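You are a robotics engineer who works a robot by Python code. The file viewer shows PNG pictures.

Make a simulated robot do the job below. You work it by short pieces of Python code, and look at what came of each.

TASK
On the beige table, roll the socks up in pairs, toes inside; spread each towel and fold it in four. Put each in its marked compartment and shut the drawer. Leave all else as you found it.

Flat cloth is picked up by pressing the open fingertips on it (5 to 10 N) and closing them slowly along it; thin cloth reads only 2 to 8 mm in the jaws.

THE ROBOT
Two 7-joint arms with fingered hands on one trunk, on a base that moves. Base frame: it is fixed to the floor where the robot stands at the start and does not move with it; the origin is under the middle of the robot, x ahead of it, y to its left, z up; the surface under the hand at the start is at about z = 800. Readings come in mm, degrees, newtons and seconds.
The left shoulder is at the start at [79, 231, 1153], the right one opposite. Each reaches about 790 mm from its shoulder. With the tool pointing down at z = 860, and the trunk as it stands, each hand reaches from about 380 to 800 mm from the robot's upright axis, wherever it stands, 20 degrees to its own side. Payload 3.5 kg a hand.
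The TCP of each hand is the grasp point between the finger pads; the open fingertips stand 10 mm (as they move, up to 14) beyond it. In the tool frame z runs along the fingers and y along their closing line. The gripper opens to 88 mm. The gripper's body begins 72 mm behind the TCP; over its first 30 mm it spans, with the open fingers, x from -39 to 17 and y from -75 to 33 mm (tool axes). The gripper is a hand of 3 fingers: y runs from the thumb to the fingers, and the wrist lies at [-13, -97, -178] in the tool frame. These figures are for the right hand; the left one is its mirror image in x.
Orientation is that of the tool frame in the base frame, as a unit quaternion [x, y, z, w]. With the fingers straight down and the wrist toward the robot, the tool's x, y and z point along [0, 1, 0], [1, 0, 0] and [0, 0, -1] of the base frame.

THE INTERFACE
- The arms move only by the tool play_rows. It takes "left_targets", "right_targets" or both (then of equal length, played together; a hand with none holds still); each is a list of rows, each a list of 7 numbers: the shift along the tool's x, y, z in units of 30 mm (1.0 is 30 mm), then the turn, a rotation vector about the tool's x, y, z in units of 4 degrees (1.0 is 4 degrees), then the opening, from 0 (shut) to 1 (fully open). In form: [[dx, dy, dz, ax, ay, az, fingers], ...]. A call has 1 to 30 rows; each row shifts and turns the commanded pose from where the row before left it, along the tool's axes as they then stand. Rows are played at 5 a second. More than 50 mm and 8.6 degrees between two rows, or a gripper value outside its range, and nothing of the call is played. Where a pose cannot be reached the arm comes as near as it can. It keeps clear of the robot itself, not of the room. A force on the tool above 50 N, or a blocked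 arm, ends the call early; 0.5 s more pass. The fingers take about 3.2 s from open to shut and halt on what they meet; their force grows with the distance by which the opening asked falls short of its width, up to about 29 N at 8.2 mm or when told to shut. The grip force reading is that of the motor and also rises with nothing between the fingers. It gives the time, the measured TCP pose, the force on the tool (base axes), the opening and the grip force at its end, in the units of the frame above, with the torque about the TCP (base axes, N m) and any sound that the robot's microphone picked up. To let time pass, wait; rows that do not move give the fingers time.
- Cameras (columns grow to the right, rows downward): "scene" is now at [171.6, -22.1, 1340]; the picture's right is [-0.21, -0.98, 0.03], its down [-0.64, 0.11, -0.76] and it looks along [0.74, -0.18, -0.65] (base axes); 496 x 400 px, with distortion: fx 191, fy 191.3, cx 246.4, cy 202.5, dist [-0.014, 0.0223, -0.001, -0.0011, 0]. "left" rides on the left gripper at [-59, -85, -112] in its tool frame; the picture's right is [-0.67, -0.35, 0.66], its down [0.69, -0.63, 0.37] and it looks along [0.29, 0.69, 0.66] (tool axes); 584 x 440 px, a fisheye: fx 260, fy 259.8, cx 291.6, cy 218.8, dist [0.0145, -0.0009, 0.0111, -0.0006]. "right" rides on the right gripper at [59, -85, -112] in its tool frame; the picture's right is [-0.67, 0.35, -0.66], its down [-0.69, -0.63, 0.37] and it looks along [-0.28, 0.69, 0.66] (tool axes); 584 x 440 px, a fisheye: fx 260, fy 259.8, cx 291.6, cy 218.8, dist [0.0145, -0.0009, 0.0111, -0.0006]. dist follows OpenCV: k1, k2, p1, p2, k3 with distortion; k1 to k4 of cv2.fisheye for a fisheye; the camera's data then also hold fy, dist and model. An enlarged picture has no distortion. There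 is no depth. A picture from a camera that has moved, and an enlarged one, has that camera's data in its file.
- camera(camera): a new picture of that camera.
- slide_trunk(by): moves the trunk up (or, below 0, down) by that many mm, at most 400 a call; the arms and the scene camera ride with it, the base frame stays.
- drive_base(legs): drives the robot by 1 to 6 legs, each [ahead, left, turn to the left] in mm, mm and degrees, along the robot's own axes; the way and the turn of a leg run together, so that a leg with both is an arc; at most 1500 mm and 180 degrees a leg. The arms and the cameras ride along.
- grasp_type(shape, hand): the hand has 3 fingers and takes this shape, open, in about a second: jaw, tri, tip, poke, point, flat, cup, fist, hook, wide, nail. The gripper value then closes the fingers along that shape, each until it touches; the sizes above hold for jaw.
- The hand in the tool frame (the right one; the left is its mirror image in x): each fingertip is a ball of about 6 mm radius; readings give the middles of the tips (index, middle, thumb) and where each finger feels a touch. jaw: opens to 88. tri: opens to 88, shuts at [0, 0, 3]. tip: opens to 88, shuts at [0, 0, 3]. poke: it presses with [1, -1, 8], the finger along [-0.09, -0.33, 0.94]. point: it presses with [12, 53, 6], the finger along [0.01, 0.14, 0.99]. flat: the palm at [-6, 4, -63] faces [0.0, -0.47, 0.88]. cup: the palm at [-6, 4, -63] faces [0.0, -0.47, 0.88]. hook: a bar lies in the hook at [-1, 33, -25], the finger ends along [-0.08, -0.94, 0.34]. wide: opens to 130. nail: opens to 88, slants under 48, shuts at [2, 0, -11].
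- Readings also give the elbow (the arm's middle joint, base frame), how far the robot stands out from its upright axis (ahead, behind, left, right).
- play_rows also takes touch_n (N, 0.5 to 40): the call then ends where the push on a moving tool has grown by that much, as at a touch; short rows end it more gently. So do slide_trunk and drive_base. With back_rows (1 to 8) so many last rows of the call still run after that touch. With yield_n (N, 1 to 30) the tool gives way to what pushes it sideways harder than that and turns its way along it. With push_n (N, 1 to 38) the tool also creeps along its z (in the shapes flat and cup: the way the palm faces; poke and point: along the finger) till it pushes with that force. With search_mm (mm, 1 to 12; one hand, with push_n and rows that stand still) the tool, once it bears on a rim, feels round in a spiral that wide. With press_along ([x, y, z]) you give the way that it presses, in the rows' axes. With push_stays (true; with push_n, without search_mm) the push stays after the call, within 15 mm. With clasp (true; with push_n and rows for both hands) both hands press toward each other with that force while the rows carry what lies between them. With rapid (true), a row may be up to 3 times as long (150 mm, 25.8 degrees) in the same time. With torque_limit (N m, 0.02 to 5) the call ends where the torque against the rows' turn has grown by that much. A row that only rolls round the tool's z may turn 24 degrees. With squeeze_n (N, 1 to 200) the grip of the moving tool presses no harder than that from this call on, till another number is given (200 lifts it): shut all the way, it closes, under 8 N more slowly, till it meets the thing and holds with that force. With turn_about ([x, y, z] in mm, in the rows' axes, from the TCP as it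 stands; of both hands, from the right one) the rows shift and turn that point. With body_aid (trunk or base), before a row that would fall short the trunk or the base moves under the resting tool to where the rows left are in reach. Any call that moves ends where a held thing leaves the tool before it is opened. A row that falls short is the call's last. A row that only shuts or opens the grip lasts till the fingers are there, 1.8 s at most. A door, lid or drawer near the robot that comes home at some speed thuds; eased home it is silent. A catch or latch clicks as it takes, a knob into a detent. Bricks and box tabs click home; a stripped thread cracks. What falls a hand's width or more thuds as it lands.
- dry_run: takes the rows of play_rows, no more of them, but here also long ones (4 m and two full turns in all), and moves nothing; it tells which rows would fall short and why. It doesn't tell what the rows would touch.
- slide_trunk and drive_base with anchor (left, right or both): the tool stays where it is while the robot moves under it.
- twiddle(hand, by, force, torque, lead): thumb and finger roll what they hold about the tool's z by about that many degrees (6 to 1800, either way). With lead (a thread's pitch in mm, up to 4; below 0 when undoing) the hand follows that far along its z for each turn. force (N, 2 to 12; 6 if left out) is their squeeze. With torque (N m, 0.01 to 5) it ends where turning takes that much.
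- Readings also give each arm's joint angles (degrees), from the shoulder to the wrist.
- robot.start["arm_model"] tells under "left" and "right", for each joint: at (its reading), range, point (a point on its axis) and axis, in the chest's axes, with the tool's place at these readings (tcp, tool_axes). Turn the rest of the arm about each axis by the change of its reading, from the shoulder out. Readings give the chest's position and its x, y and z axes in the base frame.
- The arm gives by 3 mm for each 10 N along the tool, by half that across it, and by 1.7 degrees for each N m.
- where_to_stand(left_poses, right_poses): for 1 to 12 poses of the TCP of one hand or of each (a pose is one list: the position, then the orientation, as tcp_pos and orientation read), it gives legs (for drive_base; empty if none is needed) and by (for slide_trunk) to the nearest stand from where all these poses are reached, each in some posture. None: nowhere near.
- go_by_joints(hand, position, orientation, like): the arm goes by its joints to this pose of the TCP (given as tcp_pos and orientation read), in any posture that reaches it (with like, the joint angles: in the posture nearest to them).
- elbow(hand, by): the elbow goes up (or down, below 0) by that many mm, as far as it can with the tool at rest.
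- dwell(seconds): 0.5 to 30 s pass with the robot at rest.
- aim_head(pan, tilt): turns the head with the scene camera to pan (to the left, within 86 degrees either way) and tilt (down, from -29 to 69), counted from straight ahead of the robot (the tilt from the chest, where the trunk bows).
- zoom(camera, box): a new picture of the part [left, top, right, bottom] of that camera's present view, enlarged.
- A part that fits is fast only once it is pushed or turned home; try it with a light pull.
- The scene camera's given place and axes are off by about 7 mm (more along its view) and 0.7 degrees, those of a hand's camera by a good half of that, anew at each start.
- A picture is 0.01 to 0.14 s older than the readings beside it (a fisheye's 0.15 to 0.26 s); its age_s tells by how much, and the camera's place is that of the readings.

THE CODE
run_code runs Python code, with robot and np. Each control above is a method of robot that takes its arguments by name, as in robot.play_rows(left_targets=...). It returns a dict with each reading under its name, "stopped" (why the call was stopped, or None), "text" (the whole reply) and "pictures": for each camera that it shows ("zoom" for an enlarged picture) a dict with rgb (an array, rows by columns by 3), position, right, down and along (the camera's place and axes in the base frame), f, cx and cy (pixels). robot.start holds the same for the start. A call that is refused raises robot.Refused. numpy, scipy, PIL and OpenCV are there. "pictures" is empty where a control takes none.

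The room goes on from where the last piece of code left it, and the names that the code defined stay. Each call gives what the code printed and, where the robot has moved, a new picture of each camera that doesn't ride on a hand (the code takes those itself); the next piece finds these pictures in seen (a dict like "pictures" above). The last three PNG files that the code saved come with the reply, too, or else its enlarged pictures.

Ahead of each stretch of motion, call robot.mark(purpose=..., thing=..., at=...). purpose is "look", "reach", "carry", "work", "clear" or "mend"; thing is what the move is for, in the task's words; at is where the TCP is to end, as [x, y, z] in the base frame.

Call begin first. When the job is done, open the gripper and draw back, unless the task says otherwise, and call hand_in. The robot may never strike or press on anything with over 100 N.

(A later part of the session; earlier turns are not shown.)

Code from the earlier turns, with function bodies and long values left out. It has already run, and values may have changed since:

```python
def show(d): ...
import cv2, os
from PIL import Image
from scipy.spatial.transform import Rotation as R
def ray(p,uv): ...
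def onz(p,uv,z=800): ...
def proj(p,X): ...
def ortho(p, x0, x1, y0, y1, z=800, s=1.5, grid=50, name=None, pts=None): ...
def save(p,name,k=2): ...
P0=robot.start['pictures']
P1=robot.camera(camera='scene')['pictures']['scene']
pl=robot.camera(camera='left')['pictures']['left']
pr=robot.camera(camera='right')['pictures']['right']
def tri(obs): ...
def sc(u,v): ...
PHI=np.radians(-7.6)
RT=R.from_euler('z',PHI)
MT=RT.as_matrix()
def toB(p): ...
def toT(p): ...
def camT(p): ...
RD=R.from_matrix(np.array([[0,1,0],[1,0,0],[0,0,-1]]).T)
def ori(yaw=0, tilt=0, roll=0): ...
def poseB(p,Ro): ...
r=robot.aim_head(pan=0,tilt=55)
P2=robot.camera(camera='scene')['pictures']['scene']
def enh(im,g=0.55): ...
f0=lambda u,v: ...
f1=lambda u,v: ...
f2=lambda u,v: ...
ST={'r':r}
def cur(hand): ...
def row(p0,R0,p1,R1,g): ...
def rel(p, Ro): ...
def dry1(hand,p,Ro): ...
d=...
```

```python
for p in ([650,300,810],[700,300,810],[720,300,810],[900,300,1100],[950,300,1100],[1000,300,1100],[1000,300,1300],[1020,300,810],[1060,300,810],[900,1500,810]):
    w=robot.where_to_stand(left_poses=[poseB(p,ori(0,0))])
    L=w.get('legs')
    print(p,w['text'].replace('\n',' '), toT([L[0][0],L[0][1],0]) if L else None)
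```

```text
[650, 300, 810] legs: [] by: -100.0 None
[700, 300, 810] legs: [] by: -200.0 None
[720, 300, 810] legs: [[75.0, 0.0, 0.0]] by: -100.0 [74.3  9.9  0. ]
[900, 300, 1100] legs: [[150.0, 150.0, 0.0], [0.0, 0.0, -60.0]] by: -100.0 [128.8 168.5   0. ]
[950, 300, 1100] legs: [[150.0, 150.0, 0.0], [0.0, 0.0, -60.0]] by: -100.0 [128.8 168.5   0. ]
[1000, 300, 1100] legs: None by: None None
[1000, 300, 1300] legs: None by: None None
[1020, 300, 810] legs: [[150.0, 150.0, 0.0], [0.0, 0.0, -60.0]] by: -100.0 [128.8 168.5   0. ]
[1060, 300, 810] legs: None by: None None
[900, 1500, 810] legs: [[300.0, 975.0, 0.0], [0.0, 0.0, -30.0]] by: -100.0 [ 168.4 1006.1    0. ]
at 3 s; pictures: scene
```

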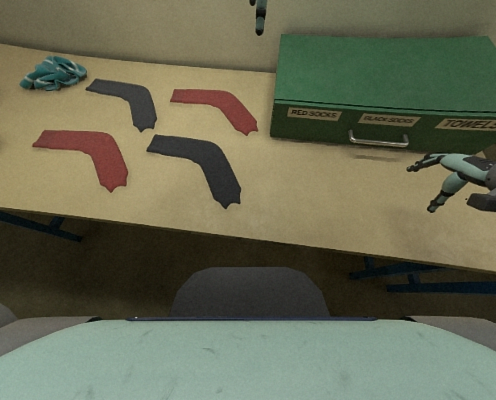

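```python
from scipy.interpolate import PchipInterpolator, CubicHermiteSpline
G={'left':1.0,'right':1.0}
def par(hand):
    p,Ro=cur(hand); y,ro,t=(Ro*RD.inv()).as_euler('ZXY',degrees=True)
    return np.array([*p,y,t,ro,G[hand]])
def oq(q): return ori(q[3],q[4],q[5])
def W(u,v,z,yaw=0,tilt=0,roll=0,g=np.nan): return np.array([u,v,z,yaw,tilt,roll,g],float)
def plan(left=None,right=None,v=38,w=7,gs=0.065,nmin=1,ns=None,start=None):
    H={h:[np.array(q,float) for q in ws] for h,ws in (('left',left),('right',right)) if ws is not None}
    for h in H:
        H[h]=[par(h) if not start or h not in start else np.array(start[h],float)]+H[h]
        for i in range(1,len(H[h])):
            m=np.isnan(H[h][i]); H[h][i][m]=H[h][i-1][m]
            if i==1: H[h][0][3]+=360*np.round((H[h][1][3]-H[h][0][3])/360)
    K=len(next(iter(H.values())))
    T=[0]
    for i in range(1,K):
        vi=v[i-1] if hasattr(v,'__len__') else v
        n=nmin
        for h in H:
            a,b=H[h][i-1],H[h][i]
            n=max(n,np.linalg.norm(b[:3]-a[:3])/vi,np.degrees((oq(a).inv()*oq(b)).magnitude())/w,abs(b[6]-a[6])/gs)
        if ns is not None and ns[i-1]: n=ns[i-1]
        T.append(T[-1]+n)
    T=np.array(T); N=int(np.ceil(T[-1]-1e-6))
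    while True:
        out={};ok=True
        for h in H:
            Q=np.array(H[h]); f=PchipInterpolator(T,Q) 
            qs=f(np.linspace(0,T[-1],N+1))
            rows=[row(qs[i][:3],oq(qs[i]),qs[i+1][:3],oq(qs[i+1]),np.clip(qs[i+1][6],0,1)) for i in range(N)]
            A=np.array(rows)
            if np.linalg.norm(A[:,:3],axis=1).max()*30>48 or np.linalg.norm(A[:,3:6],axis=1).max()*4>8.3: ok=False
            out[h]=rows
        if ok: return out
        N+=1
def brief(r,hands=('left','right')):
    s='t=%.1f stop=%s'%(r.get('clock',0),r.get('stopped'))
    for h in hands:
        s+='\n %s %s F=%s w=%s gf=%s el=%s'%(h,par(h)[:6],toT(r[h+'_ft_force']),r[h+'_width'],r[h+'_grasp_force'],toT(r[h+'_elbow']).round())
    known=('clock','trunk travel','robot x','stands out','chest','head pan')
    for l in r['text'].split('\n'):
        k=l.split(':')[0]
        if k.startswith(known) or k.split('_',1)[-1] in ('tcp_pos','orientation','ft_force','moment','width','grasp_force','shape','fingertips','joint angles','elbow'): continue
        s+='\n  | '+l
    print(s)
def play(rows,quiet=False,**kw):
    N=len(next(iter(rows.values())))
    nch=int(np.ceil(N/30)); 
    for i in range(nch):
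        a,b=int(round(i*N/nch)),int(round((i+1)*N/nch))
        r=robot.play_rows(**{h+'_targets':rows[h][a:b] for h in rows},**kw)
        ST['r']=r
        for h in rows: G[h]=rows[h][b-1][6]
        if r['stopped']: break
    if not quiet or r['stopped']: brief(r,tuple(rows))
    return r
def dry(rows):
    N=len(next(iter(rows.values())))
    if N>30:
        k=int(np.ceil(N/30)); new={}
        for h in rows:
            new[h]=[]
            for i in range(0,N,k):
                p=np.zeros(3);Ro=R.identity()
                for x in rows[h][i:i+k]:
                    p=p+Ro.apply(np.array(x[:3])*30);Ro=Ro*R.from_rotvec(np.radians(np.array(x[3:6])*4))
                new[h].append(row(np.zeros(3),R.identity(),p,Ro,x[6]))
        rows=new
    d=robot.dry_run(**{h+'_targets':rows[h] for h in rows})
    t=[l for l in d['text'].split('\n') if 'fingertips at the last' not in l]
    return 'every row is in reach' in d['text'],' / '.join(t)
def go(left=None,right=None,check=True,quiet=False,pk=None,**kw):
    rows=plan(left,right,**kw)
    if check:
        ok,t=dry(rows)
        if not ok: print('NOT PLAYED',t); raise RuntimeError('unreachable')
    return play(rows,quiet=quiet,**(pk or {}))
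def mark(purpose,thing,at): robot.mark(purpose=purpose,thing=thing,at=[float(x) for x in toB(np.array(at[:3],float))])
def stand():
    x,y,h=ST['r']['robot x, y, heading']; p=toT([x,y,0]); return np.array([p[0],p[1],h-np.degrees(PHI)])
def cam(c): return camT(robot.camera(camera=c)['pictures'][c])
def zoom(c,box): return camT(robot.zoom(camera=c,box=[int(b) for b in box])['pictures']['zoom'])
print(par('left'),par('right'),stand())
mark('reach','far red sock',[560,250,1020])
go(left=[W(560,260,1020,0,0,0,0.5)],right=[W(520,-100,1020,36,0,0,0.5)])
r=robot.slide_trunk(by=-100);ST['r']=r;print(r['text'])
```

```text
[ 558.2   55.2 1153.9    7.6    0.1    0.1    1. ] [ 392.3 -328.6  944.4    7.8    0.1   -0.1    1. ] [-1.7  1.   7.7]
t=5.7 stop=None
 left [ 559.4  261.3 1021.     0.1    0.     0.2] F=[-0.1  0.5  0.5] w=43.6 gf=0.1 el=[ 246.  466. 1198.]
 right [ 519.3  -99.5 1021.    35.8   -0.2   -0.1] F=[-0.2 -1.2  1.1] w=43.8 gf=0.2 el=[ 276. -373. 1312.]
  | left joints allow a turn about the tool's z of: [110.0, -110.0]
  | right joints allow a turn about the tool's z of: [30.0, -50.0]
clock: 7.5
left_tcp_pos: [587.8, 185.0, 923.0]
left_orientation: [0.752, 0.659, 0.002, 0.001]
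left_ft_force: [0.8, 0.3, 0.3]
left_moment: [0.05, 0.13, -0.16]
left_width: 43.6
left_grasp_force: 0.1
left_shape: jaw
left_fingertips: [[-4.8, 27.7, 4.3], [8.7, 28.5, 3.3], [-0.2, -28.3, 1.3]]
left_joint angles: [96.4, 73.4, -60.2, 113.1, 96.1, -90.3, 84.1]
left_elbow: [335.0, 449.0, 1064.0]
right_tcp_pos: [500.6, -166.7, 922.6]
right_orientation: [0.514, 0.858, 0.001, -0.001]
right_ft_force: [-0.7, -0.2, 1.4]
right_moment: [-0.04, 0.03, -0.08]
right_width: 43.8
right_grasp_force: 0.1
right_shape: jaw
right_fingertips: [[4.7, 28.2, 4.0], [-8.9, 27.8, 3.6], [0.0, -29.4, 2.5]]
right_joint angles: [-9.6, 145.4, 32.6, 122.5, 111.6, -31.3, 48.4]
right_elbow: [230.0, -400.0, 1230.0]
trunk travel left (down, up): [-109.0, 345.0]
robot x, y, heading: [-1.6, 1.2, 0.1]
stands out: [640.0, 240.0, 510.0, 480.0]
chest position: [66.7, 0.1, 1019.4]
chest axes: [[0.9502, 0.0, -0.3117], [0.0, 1.0, -0.0001], [0.3117, 0.0001, 0.9502]]
head pan, tilt: [-0.1, 55.0]
at 7 s; pictures: scene
```

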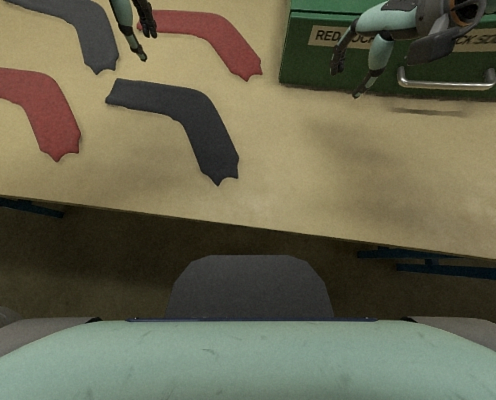

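```python
p=seen['scene']; print(p['position'])
for pp,a,b in ((P2,f2(312,660),f2(685,660)),(p,[209,255],[288,255])):
    d=ray(pp,[a,b]); t=172/(d[0,1]-d[1,1]); print(pp['position']+t*d)
P3=p
save(enh(p['rgb'][190:330,130:370]),'a.png',4)
```

```text
[ 219.2    0.  1173.6]
[[205.7  78.2 846.2]
 [205.1 -93.8 848.4]]
[[230.1  81.3 742.3]
 [229.8 -90.7 744.2]]
at 7 s; pictures: a.png
```

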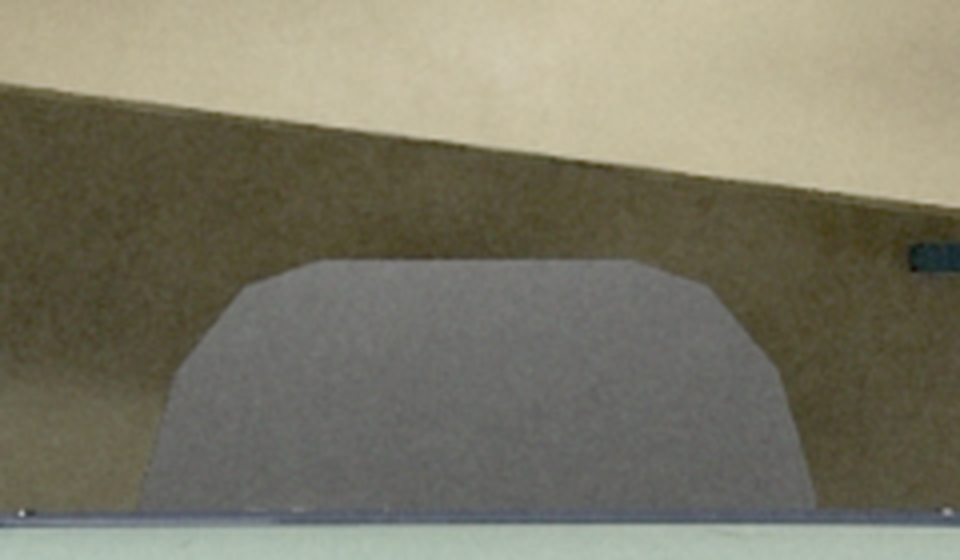

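```python
AM=robot.start['arm_model']
def fk_chest(h,q):
    m=AM[h]; Rr=np.eye(3); t=np.zeros(3); pts=[];axs=[]
    for i in range(7):
        a=np.array(m['axis'][i]);a/=np.linalg.norm(a);p=np.array(m['point'][i])
        pts.append(Rr@p+t);axs.append(Rr@a)
        Ri=R.from_rotvec(a*np.radians(q[i]-m['at'][i])).as_matrix()
        t=Rr@(p-Ri@p)+t; Rr=Rr@Ri
    return Rr@np.array(m['tcp'])+t, Rr@np.array(m['tool_axes']).T, np.array(pts),np.array(axs)
def chestT(r=None):
    r=r or ST['r']; return toT(r['chest position']), MT.T@np.array(r['chest axes']).T
def fk(h,q,ch=None):
    c,C=ch or chestT(); p,Ro,pts,axs=fk_chest(h,q)
    return c+C@p, C@Ro, c+pts@C.T, axs@C.T
for h in ('left','right'):
    p,Ro,pts,axs=fk(h,ST['r'][h+'_joint angles']); print(h,p,cur(h)[0],pts)
from scipy.optimize import least_squares
def ik(h,qp,q0,ch=None,wq=0.02,qref=None):
    lo,hi=np.array(AM[h]['range']).T; Rt=oq(qp).as_matrix(); qref=np.array(q0 if qref is None else qref,float)
    def f(q):
        p,Ro,_,_=fk(h,q,ch)
        return np.r_[p-qp[:3],np.degrees(R.from_matrix(Rt.T@Ro).as_rotvec())*3,wq*(q-qref)]
    s=least_squares(f,np.clip(q0,lo+2.01,hi-2.01),bounds=(lo+2,hi-2))
    return s.x,np.linalg.norm(s.fun[:6])
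rng=np.random.default_rng(0)
for h in ('left','right'):
    print(h)
    lo,hi=np.array(AM[h]['range']).T; L=[]
    for k in range(25):
        q,e=ik(h,par(h),rng.uniform(lo,hi),wq=0.002)
        if e<1: L.append((fk(h,q)[2][3],q))
    for el,q in sorted(L,key=lambda a:a[0][2]): print(el.round(),q.round())
```

```text
left [555.3 261.7 926.2] [558.2 261.1 923. ] [[  77.8  186.4 1008.5]
 [  94.9  250.2 1022.4]
 [ 141.1  327.  1033.1]
 [ 272.9  491.3 1063.3]
 [ 347.5  433.2 1079.6]
 [ 457.1  274.4 1103.3]
 [ 490.5  274.4 1059.6]]
right [515.5 -98.  926.1] [518.2 -99.  922.6] [[ 123.6 -156.5 1009. ]
 [ 129.5 -223.6 1010.3]
 [ 167.6 -270.4 1077.6]
 [ 281.1 -364.7 1230.8]
 [ 349.2 -303.9 1201.2]
 [ 444.1 -165.  1103.7]
 [ 471.  -145.7 1059.9]]
left
[328. 362. 862.] [  67.   28.   -2.  111.  101. -162.   95.]
[328. 362. 862.] [  67.   28.   -2.  111.  101. -162.   95.]
[338. 155. 869.] [ 79. -14.  34. 112.  79. 162.  78.]
[323. 389. 876.] [  68.   34.   -7.  111.   98. -151.   92.]
[302. 459. 949.] [  74.   55.  -26.  111.   96. -122.   87.]
[298. 468. 966.] [  76.   58.  -30.  111.   96. -117.   87.]
[295. 473. 976.] [  78.   60.  -33.  112. -159.  114. -169.]
[ 274.  490. 1067.] [  98.   73.  -63.  112. -137.   89. -148.]
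[ 274.  490. 1070.] [ 99.  74. -64. 113.  96. -88.  84.]
[ 239.  446. 1160.] [ -44.  145.   69.  103. -111.   60. -138.]
[ 285.   60. 1179.] [158. -15. 145. 112. -59. -64. -56.]
[ 285.   60. 1179.] [158. -15. 145. 112. -59. -64. -56.]
[ 253.  452. 1189.] [ 141.   73. -120.  112. -114.   56. -129.]
[ 247.  398. 1248.] [ 158.   62. -145.  112. -101.   36. -121.]
right
[ 394. -310.  857.] [ 62.  36.  -2. 127. 161. 162. 132.]
[ 389. -373.  909.] [  63.   52.  -12.  128. -162.  129.  167.]
[ 389. -373.  909.] [  63.   52.  -12.  128. -162.  129.  167.]
[ 389. -379.  916.] [  64.   54.  -13.  128. -159.  126.  170.]
[ 377. -417.  978.] [  70.   68.  -25.  128.  105. -105.   73.]
[ 364. -433. 1035.] [ 81.  78. -41. 129. 103. -89.  70.]
[ 363. -434. 1039.] [  82.   79.  -43.  129. -128.   87. -162.]
[ 356. -437. 1066.] [ 90.  83. -53. 129. 102. -80.  68.]
[ 352. -437. 1081.] [ 96.  84. -60. 129. 101. -76.  67.]
[ 345. -435. 1109.] [108.  86. -75. 130. 100. -69.  66.]
[ 260.   40. 1172.] [162. -21. 142. 128.  81.  91.  54.]
[ 302. -400. 1184.] [ -28.  136.   54.  121.  -99.   46. -148.]
[ 284. -366. 1227.] [ -11.  145.   33.  122.  -85.   31. -148.]
[ 310. -382. 1231.] [ 163.   76. -142.  128.   95.  -35.   61.]
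[ 308. -379. 1235.] [ 164.   76. -144.  128. -102.   34. -137.]
at 7 s; pictures: none, as the robot has not moved
```

```python
def drive_to(u,v,h=0,**kw):
    s=stand(); dth=h-s[2]
    d=R.from_euler('z',-s[2],degrees=True).apply([u-s[0],v-s[1],0])[:2]
    th=np.radians(dth)
    if abs(th)>1e-3:
        A=np.array([[np.sin(th),-(1-np.cos(th))],[1-np.cos(th),np.sin(th)]])/th
        d=np.linalg.solve(A,d)
    r=robot.drive_base(legs=[[float(d[0]),float(d[1]),float(dth)]],**kw); ST['r']=r
    print('stand',stand()); brief(r); return r
def head(pan,tilt):
    r=robot.aim_head(pan=pan,tilt=tilt); ST['r']=r; return r
mark('reach','far red sock',[590,440,923])
head(0,32)
drive_to(25,250,0)
S=cam('scene')
ortho(S,250,1050,-50,900,s=1.2,name='a.png')
qL=np.array(ST['r']['left_joint angles']);qR=np.array(ST['r']['right_joint angles'])
for yaw,tl in ((0,0),(0,-10),(-30,0),(-60,0)):
    q,e=ik('left',W(838,395,808,yaw,tl),qL);print(yaw,tl,q,e)
q,e=ik('right',W(690,100,880,36,0),[81,78,-41,129,103,-89,70]);print(q,e)
for t in np.linspace(0,1,7):
    o=fk('right',qR+t*(q-qR));print(o[0],o[2][3],o[2][5])
```

```text
stand [ 26.8 248.6   0.4]
t=11.0 stop=None
 left [615.8 436.8 920.7  -7.4  -0.2   0. ] F=[0.2 0.6 1.7] w=43.6 gf=0.1 el=[ 361.  699. 1063.]
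 right [530.3  85.  920.9  28.3   0.   -0.2] F=[ 0.8 -1.   1.1] w=43.8 gf=0.1 el=[ 259. -149. 1231.]
0 0 [103.6  19.5 -68.5  12.2  89.2 -59.2  33.8] 1.9499135605527544
0 -10 [ 97.4  33.6 -71.6  44.4  70.  -55.   58.8] 0.03420149366311008
-30 0 [102.   23.2 -65.2  11.4 112.3 -58.3 -11.1] 12.297479462069083
-60 0 [101.5  25.8 -69.2  11.3 135.3 -66.5 -44.4] 38.02934715533984
[ 83.6  55.  -44.3  86.9  97.4 -82.8  34.1] 0.014024796103214263
[527.5  86.4 923.9] [ 261.3 -145.6 1231.7] [ 447.8   30.3 1101.8]
[574.2 -23.4 990.5] [ 210.8 -209.  1200.5] [ 453.6  -64.5 1148.4]
[ 592.3 -109.4 1003.4] [ 191.6 -255.6 1139. ] [ 456.4 -144.7 1149.8]
[ 613.2 -141.4  969.7] [ 211.6 -276.3 1067.2] [ 479.8 -185.3 1116.1]
[ 645.9 -106.6  921.1] [ 266.  -264.8 1007.5] [ 528.4 -168.5 1074.5]
[677.2 -16.4 887.3] [ 338.7 -219.9  976.8] [ 584.6  -91.3 1051.6]
[690. 100. 880.] [ 407.3 -145.9  982.2] [ 619.2   32.8 1057.9]
at 11 s; pictures: scene, a.png
```

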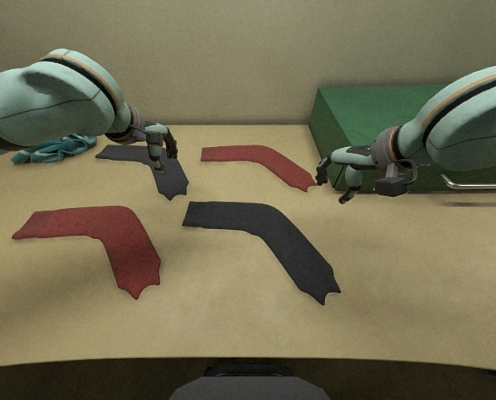

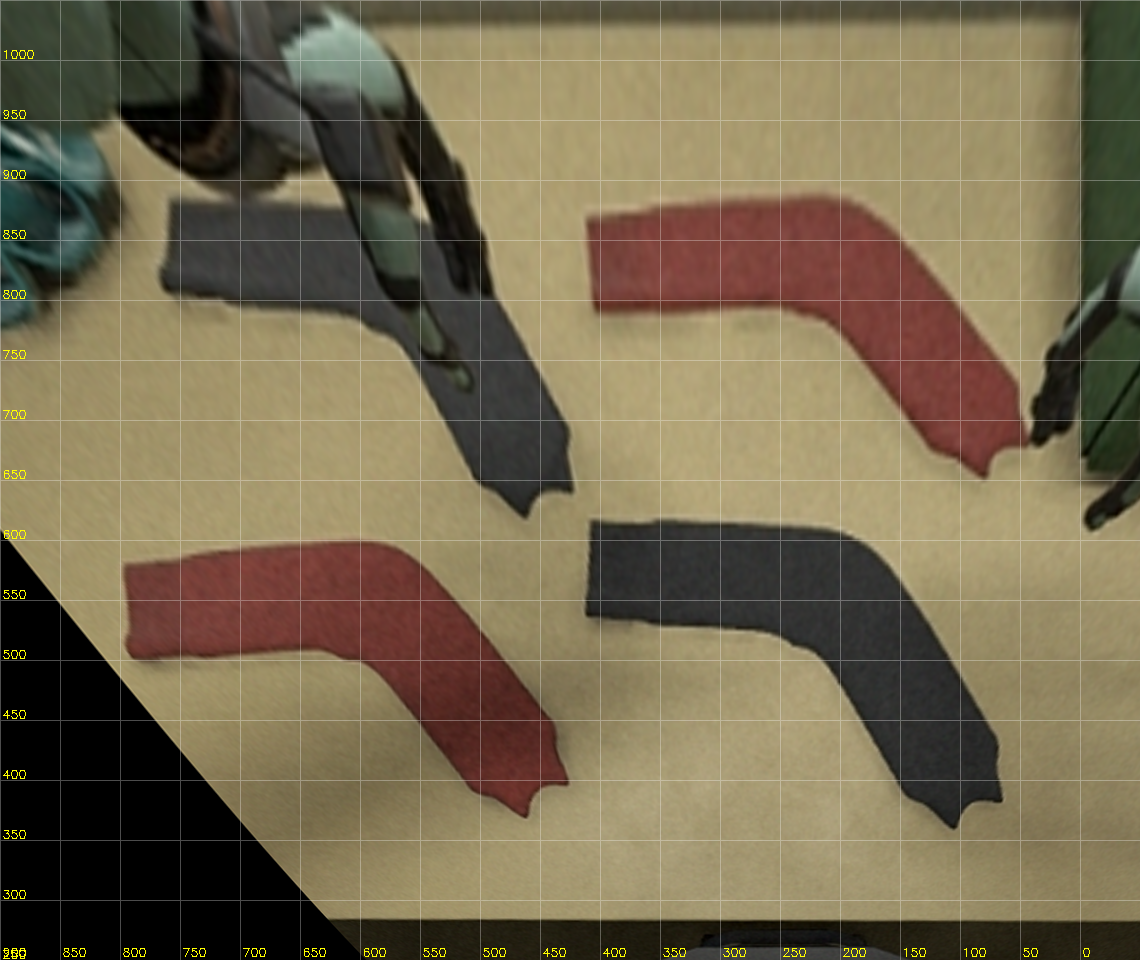

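```python
def tips(h,r=None):
    r=r or ST['r']; p=toT(r[h+'_tcp_pos']); Ro=RT.inv()*R.from_quat(r[h+'_orientation'])
    return p+Ro.apply(np.array(r[h+'_fingertips']))
def zat(c,X,half,base=None):
    p=base or cam(c); u,v=proj(p,X)[0]; Hh,Ww=p['rgb'].shape[:2]
    u=np.clip(u,half,Ww-half);v=np.clip(v,half,Hh-half)
    return zoom(c,[u-half,v-half,u+half,v+half])
def overlay(p,X,rad=6,g=0.7):
    im=enh(p['rgb'],g).copy()
    for x in np.atleast_2d(X):
        u,v=proj(p,x)[0]; d=(x-p['position'])@p['along']
        cv2.circle(im,(int(round(u*8)),int(round(v*8))),int(8*rad*p['f']/d),(255,0,0),1,cv2.LINE_AA,3)
    return im
CZ={}
ims=[]
for c,h,half in (('scene','left',40),('scene','right',40),('left','left',70),('right','right',70)):
    z=zat(c,tips(h).mean(0),half); CZ[c,h]=(z,tips(h)); ims.append(overlay(z,tips(h))); print(c,h,proj(z,tips(h)).round(1).tolist(),z['rgb'].shape)
save(np.hstack(ims[:2]),'a.png',1.3);save(np.hstack(ims[2:]),'b.png',1.1)
```

```text
scene left [[280.4, 179.6], [253.5, 174.6], [220.3, 252.6]] (394, 496, 3)
scene right [[204.7, 177.6], [230.3, 166.6], [317.5, 265.7]] (394, 496, 3)
left left [[279.7, 178.6], [222.0, 226.1], [394.1, 480.1]] (584, 584, 3)
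right right [[312.8, 170.2], [365.4, 222.9], [191.2, 479.9]] (584, 584, 3)
at 11 s; pictures: a.png, b.png
```

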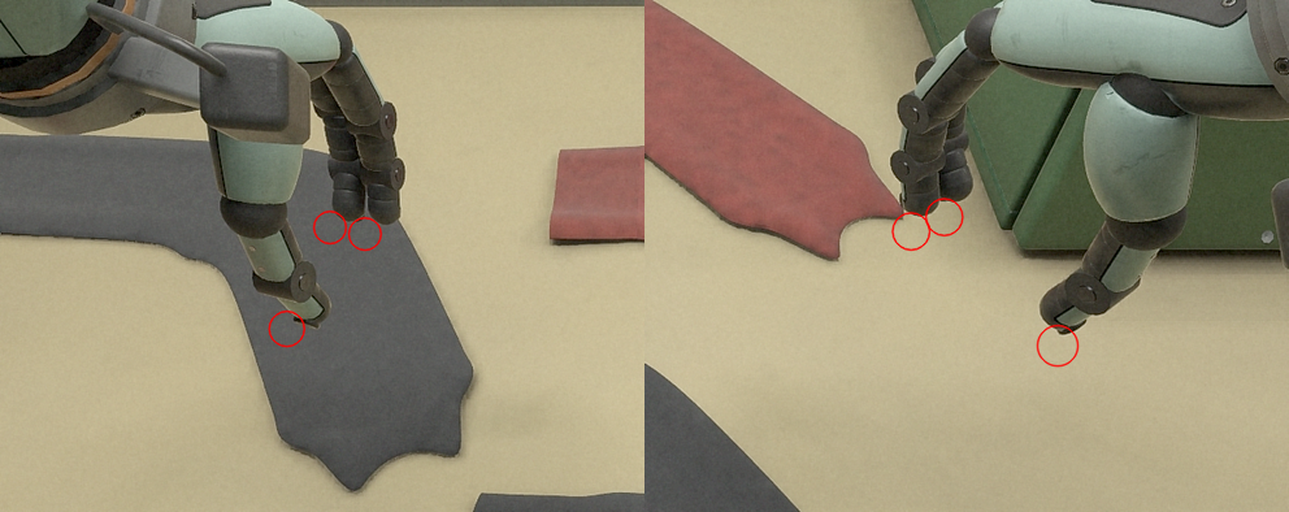

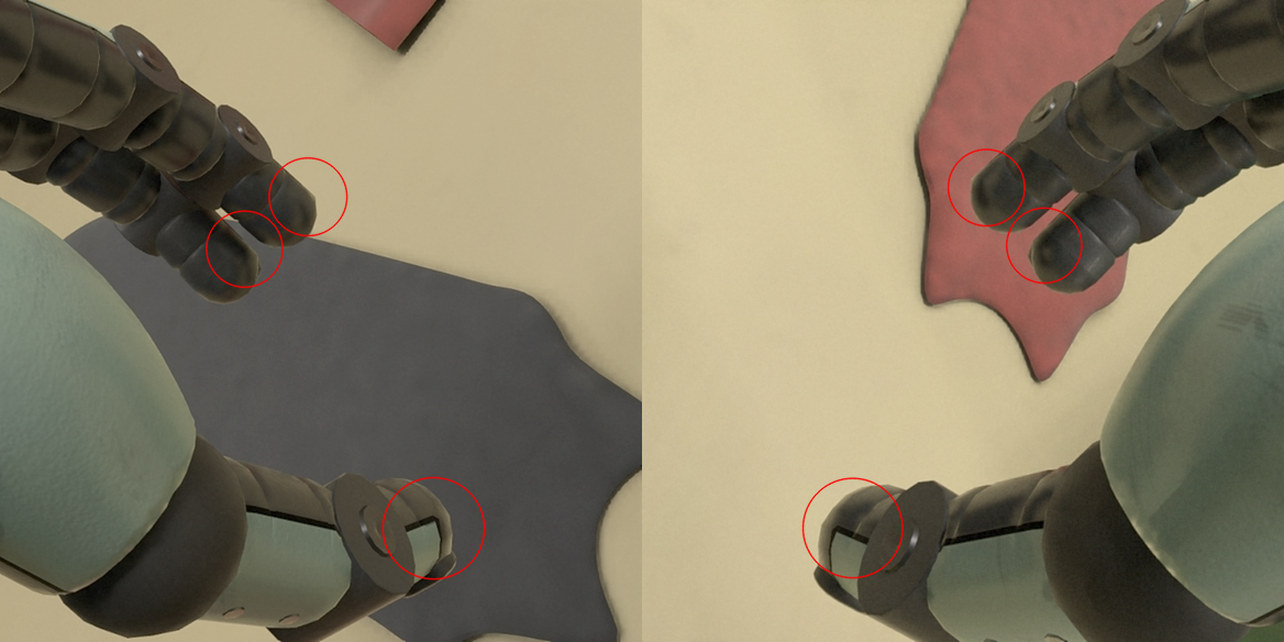

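```python
VIEWS=[('scene',camT(P0['scene'])),('scene',camT(P1)),('scene',camT(P2)),('scene',camT(P3)),('scene',S),('left',camT(pl)),('right',camT(pr)),('left',cam('left')),('right',cam('right'))]
VIEWS+= [('scene',zoom('scene',[0,130,200,310])),('scene',zoom('scene',[170,130,370,310]))]
for tgt in (W(560,130,960,36,0),W(600,150,960,36,0)):
    q,e=ik('right',tgt,[81,78,-41,129,103,-89,70]);print(q,e)
    for t in np.linspace(0,1,7):
        o=fk('right',qR+t*(q-qR));print(o[0],o[2][3],o[2][5])
```

```text
[ 90.4  67.5 -43.3 117.  108.6 -93.9  63. ] 0.004972343149822958
[527.5  86.4 923.9] [ 261.3 -145.6 1231.7] [ 447.8   30.3 1101.8]
[546.3   1.7 975.3] [ 210.  -201.4 1209.3] [ 438.5  -40.7 1141.9]
[548.1 -50.3 989.9] [ 187.5 -245.6 1159.3] [ 430.9  -93.  1149.9]
[552.4 -57.4 978.3] [ 201.6 -270.1 1099.8] [ 439.2 -112.8 1137.3]
[561.9 -19.7 961.4] [ 248.7 -269.  1050.7] [ 462.7  -91.4 1123.2]
[567.3  49.5 954.3] [ 315.  -239.7 1028. ] [ 486.2  -29.2 1122.8]
[560. 130. 960.] [ 380.5 -184.2 1039.1] [ 489.2   62.8 1137.9]
[ 93.   60.3 -45.5 106.9 105.9 -94.5  59.2] 0.007272597096122299
[527.5  86.4 923.9] [ 261.3 -145.6 1231.7] [ 447.8   30.3 1101.8]
[555.6  -7.6 983.2] [ 208.5 -205.8 1205. ] [ 442.8  -50.  1146.5]
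[563.3 -68.2 998.4] [ 188.7 -251.5 1148.4] [ 439.2 -110.8 1153.1]
[575.2 -77.  981.5] [ 209.7 -273.2 1083.2] [ 455.5 -133.7 1135.2]
[593.9 -31.4 959.5] [ 265.7 -264.4 1032.7] [ 490.3 -106.4 1117.1]
[606.   52.8 951.4] [ 338.7 -223.4 1014. ] [ 523.7  -29.4 1117.6]
[600. 150. 960.] [ 404.7 -154.  1033. ] [ 529.2   82.8 1137.9]
at 11 s; pictures: 070_zoom.png, 071_zoom.png
```

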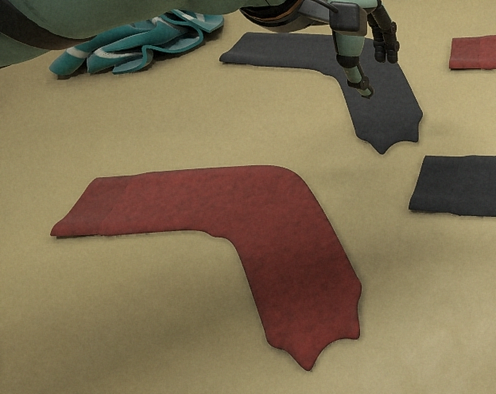

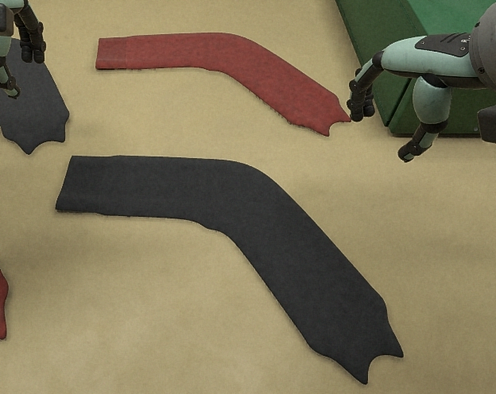

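```python
mark('reach','far red sock',[690,100,860])
pb=poseB([560,130,960],ori(36))
r=robot.go_by_joints(hand='right',position=pb[:3],orientation=pb[3:],like=[90,67,-43,117,108,-94,63]);ST['r']=r;brief(r);print(r['right_joint angles'])
go(left=[W(815,378,865,0,-5,0,0.6)],right=[W(685,95,865,36,0,0,0.6)])
print(ST['r']['left_joint angles'],ST['r']['right_joint angles'],ST['r']['chest position'])
L=cam('left');Rr=cam('right');S=cam('scene')
VIEWS+=[('left',L),('right',Rr),('scene',S)]
save(np.hstack([L['rgb'],Rr['rgb']]),'a.png',1.2)
```

```text
t=14.3 stop=None
 left [615.7 435.7 920.9  -7.4  -0.1   0.1] F=[-0.5  1.3  1.9] w=43.6 gf=0.1 el=[ 361.  699. 1064.]
 right [559.9 130.2 960.   35.8  -0.1   0.2] F=[ 0.5 -0.8  0.8] w=43.8 gf=0.1 el=[ 381. -184. 1035.]
[89.7, 66.4, -41.6, 117.5, 108.8, -96.2, 64.8]
t=16.6 stop=None
 left [814.9 377.9 865.1   0.1  -5.    0. ] F=[-0.1  0.5  0.1] w=52.1 gf=0.0 el=[ 450.  536. 1014.]
 right [685.7  94.4 865.2  36.4   0.1  -0.3] F=[-0.2 -1.1  2. ] w=52.4 gf=0.1 el=[ 401. -152.  968.]
  | left joints allow a turn about the tool's z of: [40.0, -40.0]
  | right joints allow a turn about the tool's z of: [130.0, -80.0]
[99.8, 36.3, -62.3, 52.4, 75.7, -73.2, 62.1] [80.0, 54.5, -41.2, 89.4, 95.2, -84.2, 34.6] [127.8, 233.9, 1019.9]
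at 17 s; pictures: scene, a.png
```

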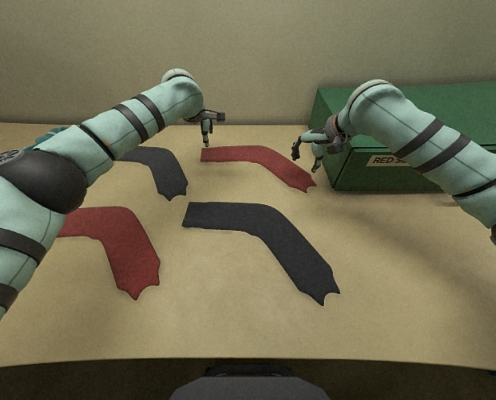

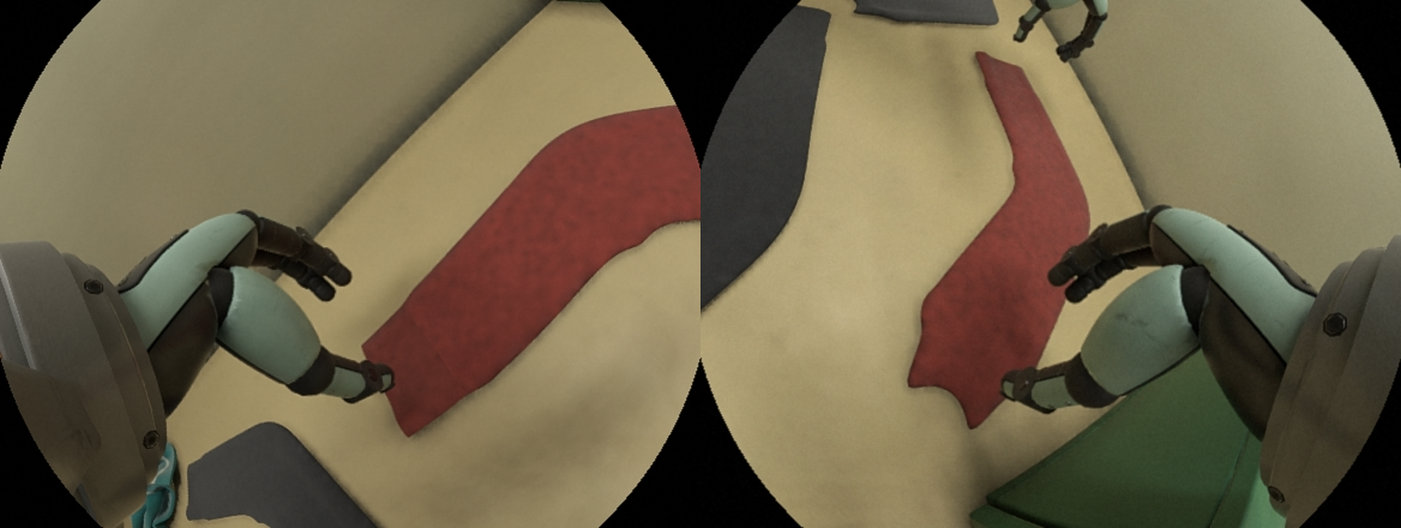

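```python
from scipy.spatial import cKDTree
from scipy import ndimage as ndi
def adj(p,x):
    q=dict(p); M=np.stack([p['right'],p['down'],p['along']],1)
    M2=M@R.from_rotvec(np.radians(x[3:6])).as_matrix()
    q['position']=p['position']+M@x[:3]; q['right'],q['down'],q['along']=M2.T
    return q
def contours(p,k=4):
    im=p['rgb'].astype(np.float32); g=cv2.GaussianBlur(im[...,1],(0,0),0.5)
    s=cv2.GaussianBlur(im,(0,0),1.0)
    ch=(s[...,1]-s[...,2])/(s[...,1]+s[...,2]+5); rg=(s[...,0]-s[...,1])/(s[...,0]+s[...,1]+5)
    tab=(ch>0.12)&(rg>0)&(rg<0.12)&(s[...,1]>70)
    tab=ndi.binary_erosion(tab,iterations=2)
    lvl=cv2.GaussianBlur(g*tab,(0,0),3)/(cv2.GaussianBlur(tab.astype(np.float32),(0,0),3)+1e-4)
    lo=ndi.minimum_filter(cv2.GaussianBlur(g,(0,0),0.8),7)
    f=(g-lo)/(lvl-lo+1e-3); near=ndi.binary_dilation(tab,iterations=6)&(lvl-lo>25)
    f[~near]=np.where(tab[~near]|((lvl>0)&(g>0.7*lvl)&(lvl>50))[~near],1,0)
    F=cv2.resize(f.astype(np.float32),None,fx=k,fy=k,interpolation=cv2.INTER_LINEAR)
    cs,_=cv2.findContours((F<0.5).astype(np.uint8),cv2.RETR_LIST,cv2.CHAIN_APPROX_NONE)
    pts=np.vstack([c[::2,0,:] for c in cs if len(c)>40]).astype(float)
    return (pts+.5)/k-.5
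CT=[contours(p) for c,p in VIEWS]
ref=onz(VIEWS[1][1],CT[1],803); m=(ref[:,0]>340)&(ref[:,0]<920)&(ref[:,1]>30)&(ref[:,1]<835)&~((ref[:,0]<480)&(ref[:,1]>650))&~((ref[:,0]>780)&(ref[:,1]>800))
CT[1]=CT[1][m]; ref=ref[m]; tr=cKDTree(ref[:,:2])
for i,(c,p) in enumerate(VIEWS):
    d=ray(p,CT[i]); X=onz(p,CT[i],803); ok=(d[:,2]<-0.3)&(tr.query(X[:,:2])[0]<32); CT[i]=CT[i][ok]
def drawc(xs,z,name):
    im=np.zeros((900,1250,3),np.uint8)
    cols={'scene':(255,255,255),'left':(255,80,80),'right':(80,255,80)}
    for (c,p),ct in zip(VIEWS,CT):
        if len(ct)==0: continue
        X=onz(adj(p,xs[c]),ct,z); rr=((930-X[:,0])*1.5).astype(int).clip(0,899);cc=((850-X[:,1])*1.5).astype(int).clip(0,1249); im[rr,cc]=cols[c]
    Image.fromarray(im).save(name)
CAL={c:np.zeros(6) for c in ('scene','left','right')}
print([len(c) for c in CT]); drawc(CAL,803,'a.png')
```

```text
[2001, 1621, 2027, 3391, 2843, 2655, 846, 4464, 5046, 5122, 5087, 3055, 4333, 2700]
at 17 s; pictures: a.png
```

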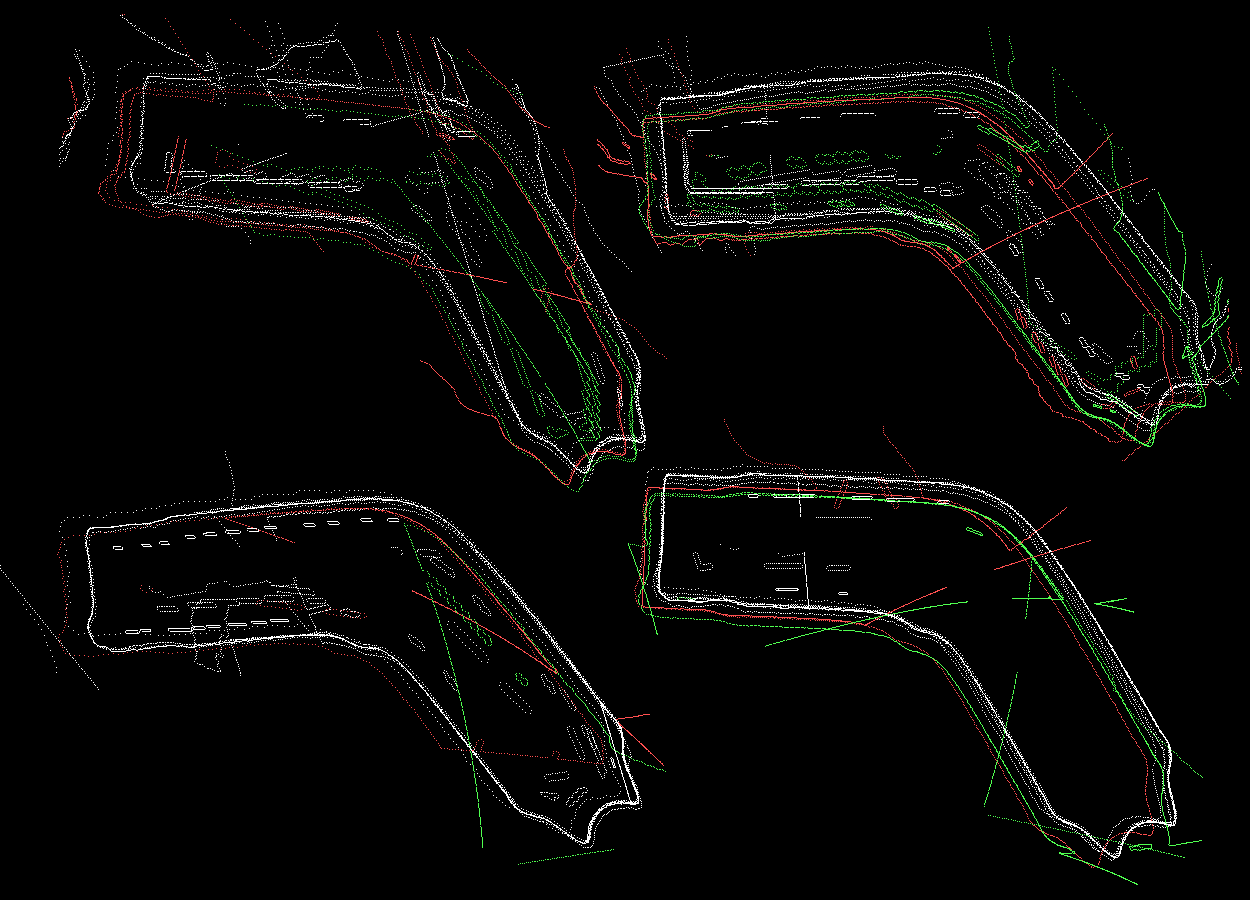

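```python
def bp(i,x,ct=None):
    c,p=VIEWS[i]; k={'scene':0,'left':6,'right':12}[c]
    X=onz(adj(p,x[k:k+6]),CT[i] if ct is None else ct,x[18])[:,:2]
    if i in (4,7,8,9,10,11,12,13):
        a=np.radians(x[21]); Y=X-[25,250]; X=np.stack([Y[:,0]-a*Y[:,1],Y[:,1]+a*Y[:,0]],1)+[25,250]+x[19:21]
    return X
x=np.zeros(22);x[18]=803
x0=x.copy(); sig=np.array([6,6,8,.6,.6,.6]+[3.5,3.5,4,.4,.4,.4]*2+[6,1.0,1.0,0.1])
sub=[ct[::6] for ct in CT]
for it,th in enumerate([20,16,12,10,8,6,5,4,4,3,3]):
    Xr=bp(1,x); tr=cKDTree(Xr); nb=tr.query(Xr,k=13)[1]; C=Xr[nb]-Xr[nb].mean(1,keepdims=True)
    Nn=np.linalg.eigh(np.einsum('nki,nkj->nij',C,C))[1][:,:,0]
    M=[]
    for i in range(len(VIEWS)):
        if i==1: continue
        d,j=tr.query(bp(i,x,sub[i])); ok=d<th+1; M.append((i,sub[i][ok],j[ok]))
    def f(x):
        Xr=bp(1,x); Xs=Xr[nb[:,:5]].mean(1)
        res=[((bp(i,x,ct)-Xs[j])*Nn[j]).sum(1)/np.sqrt(max(len(j),60)/30)/1.0 for i,ct,j in M if len(j)>5]
        return np.r_[np.concatenate(res),(x-x0)/sig]
    x=least_squares(f,x,max_nfev=6).x
print(np.round(x,2).tolist())
CAL={'scene':x[:6],'left':x[6:12],'right':x[12:18]}
drawc(CAL,x[18],'a.png')
```

```text
[-3.93, 6.44, -7.53, -0.24, -0.28, 0.19, 0.32, -4.25, -8.33, -0.06, 0.21, -0.28, -0.0, -1.05, 2.08, 0.33, -0.17, 0.23, 804.66, 0.76, 0.31, 0.03]
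at 17 s; pictures: a.png
```

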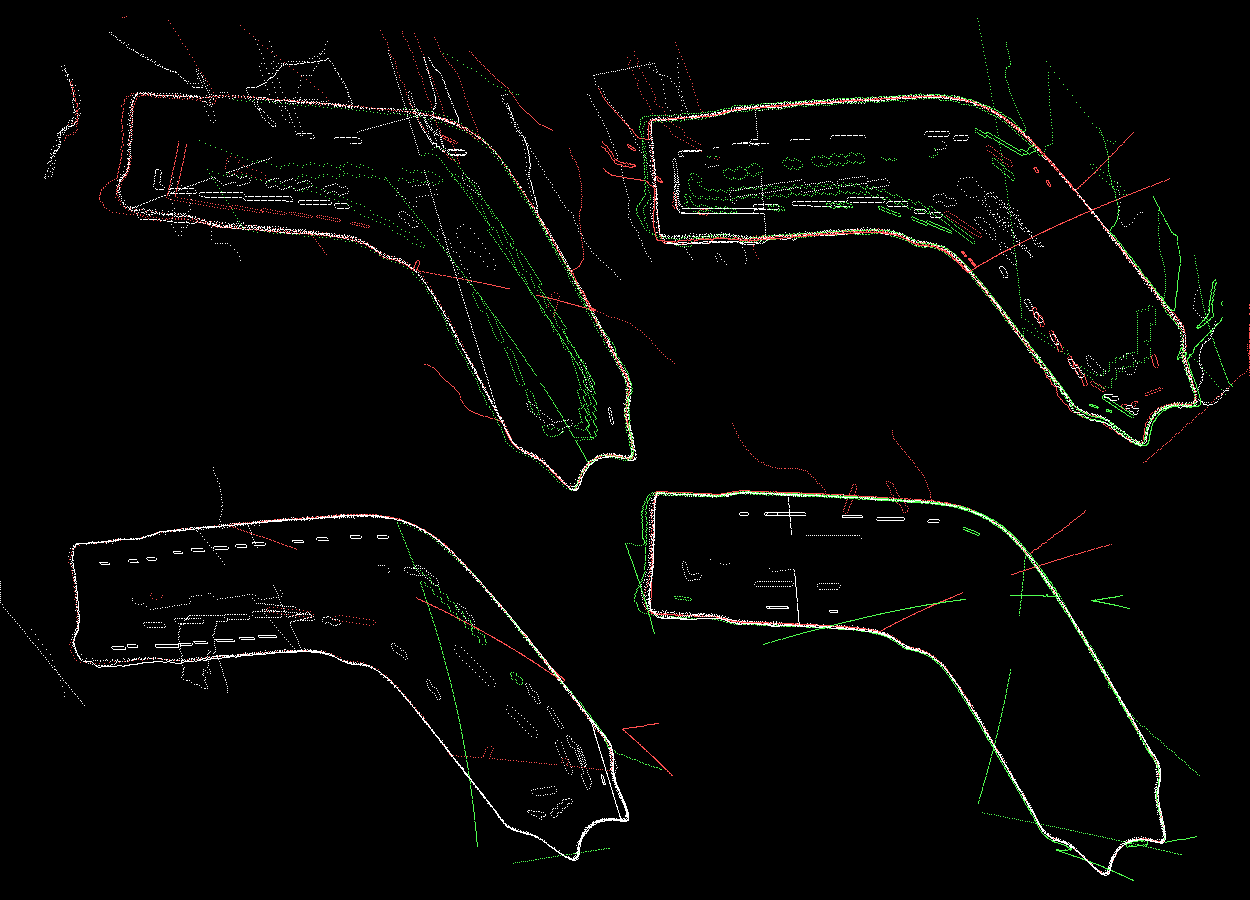

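```python
def cam0(c): return camT(robot.camera(camera=c)['pictures'][c])
def cam(c): return adj(cam0(c),CAL[c])
def zoom(c,box):
    b=cam0(c); a=adj(b,CAL[c]); z=camT(robot.zoom(camera=c,box=[int(x) for x in box])['pictures']['zoom'])
    Mb=np.stack([b['right'],b['down'],b['along']],1);Ma=np.stack([a['right'],a['down'],a['along']],1); D=Ma@Mb.T
    z['position']=z['position']+a['position']-b['position']
    for k in ('right','down','along'): z[k]=D@z[k]
    return z
def orth(p,x0,x1,y0,y1,z=805,s=1.5,grid=50,pts=None,g=0.75):
    q=dict(p);q['rgb']=enh(p['rgb'],g); ortho(q,x0,x1,y0,y1,z,s,grid,'/tmp/_o.png',pts); return np.array(Image.open('/tmp/_o.png'))
L=cam('left');Rr=cam('right');S=cam('scene')
a=orth(L,730,910,280,460,s=3,grid=20);b=orth(Rr,610,790,20,200,s=3,grid=20)
save(np.hstack([a,b]),'a.png',1)
z1=zat('left',[815,400,805],60);z2=zat('scene',[815,390,805],35)
save(np.hstack([enh(z1['rgb'],.7)[:394],enh(z2['rgb'],.7)]),'b.png',1)
save(orth(adj(VIEWS[4][1],CAL['scene']),300,950,0,850,s=1.4),'c.png',1)
```

```text
at 17 s; pictures: b.png, _o.png, c.png
```

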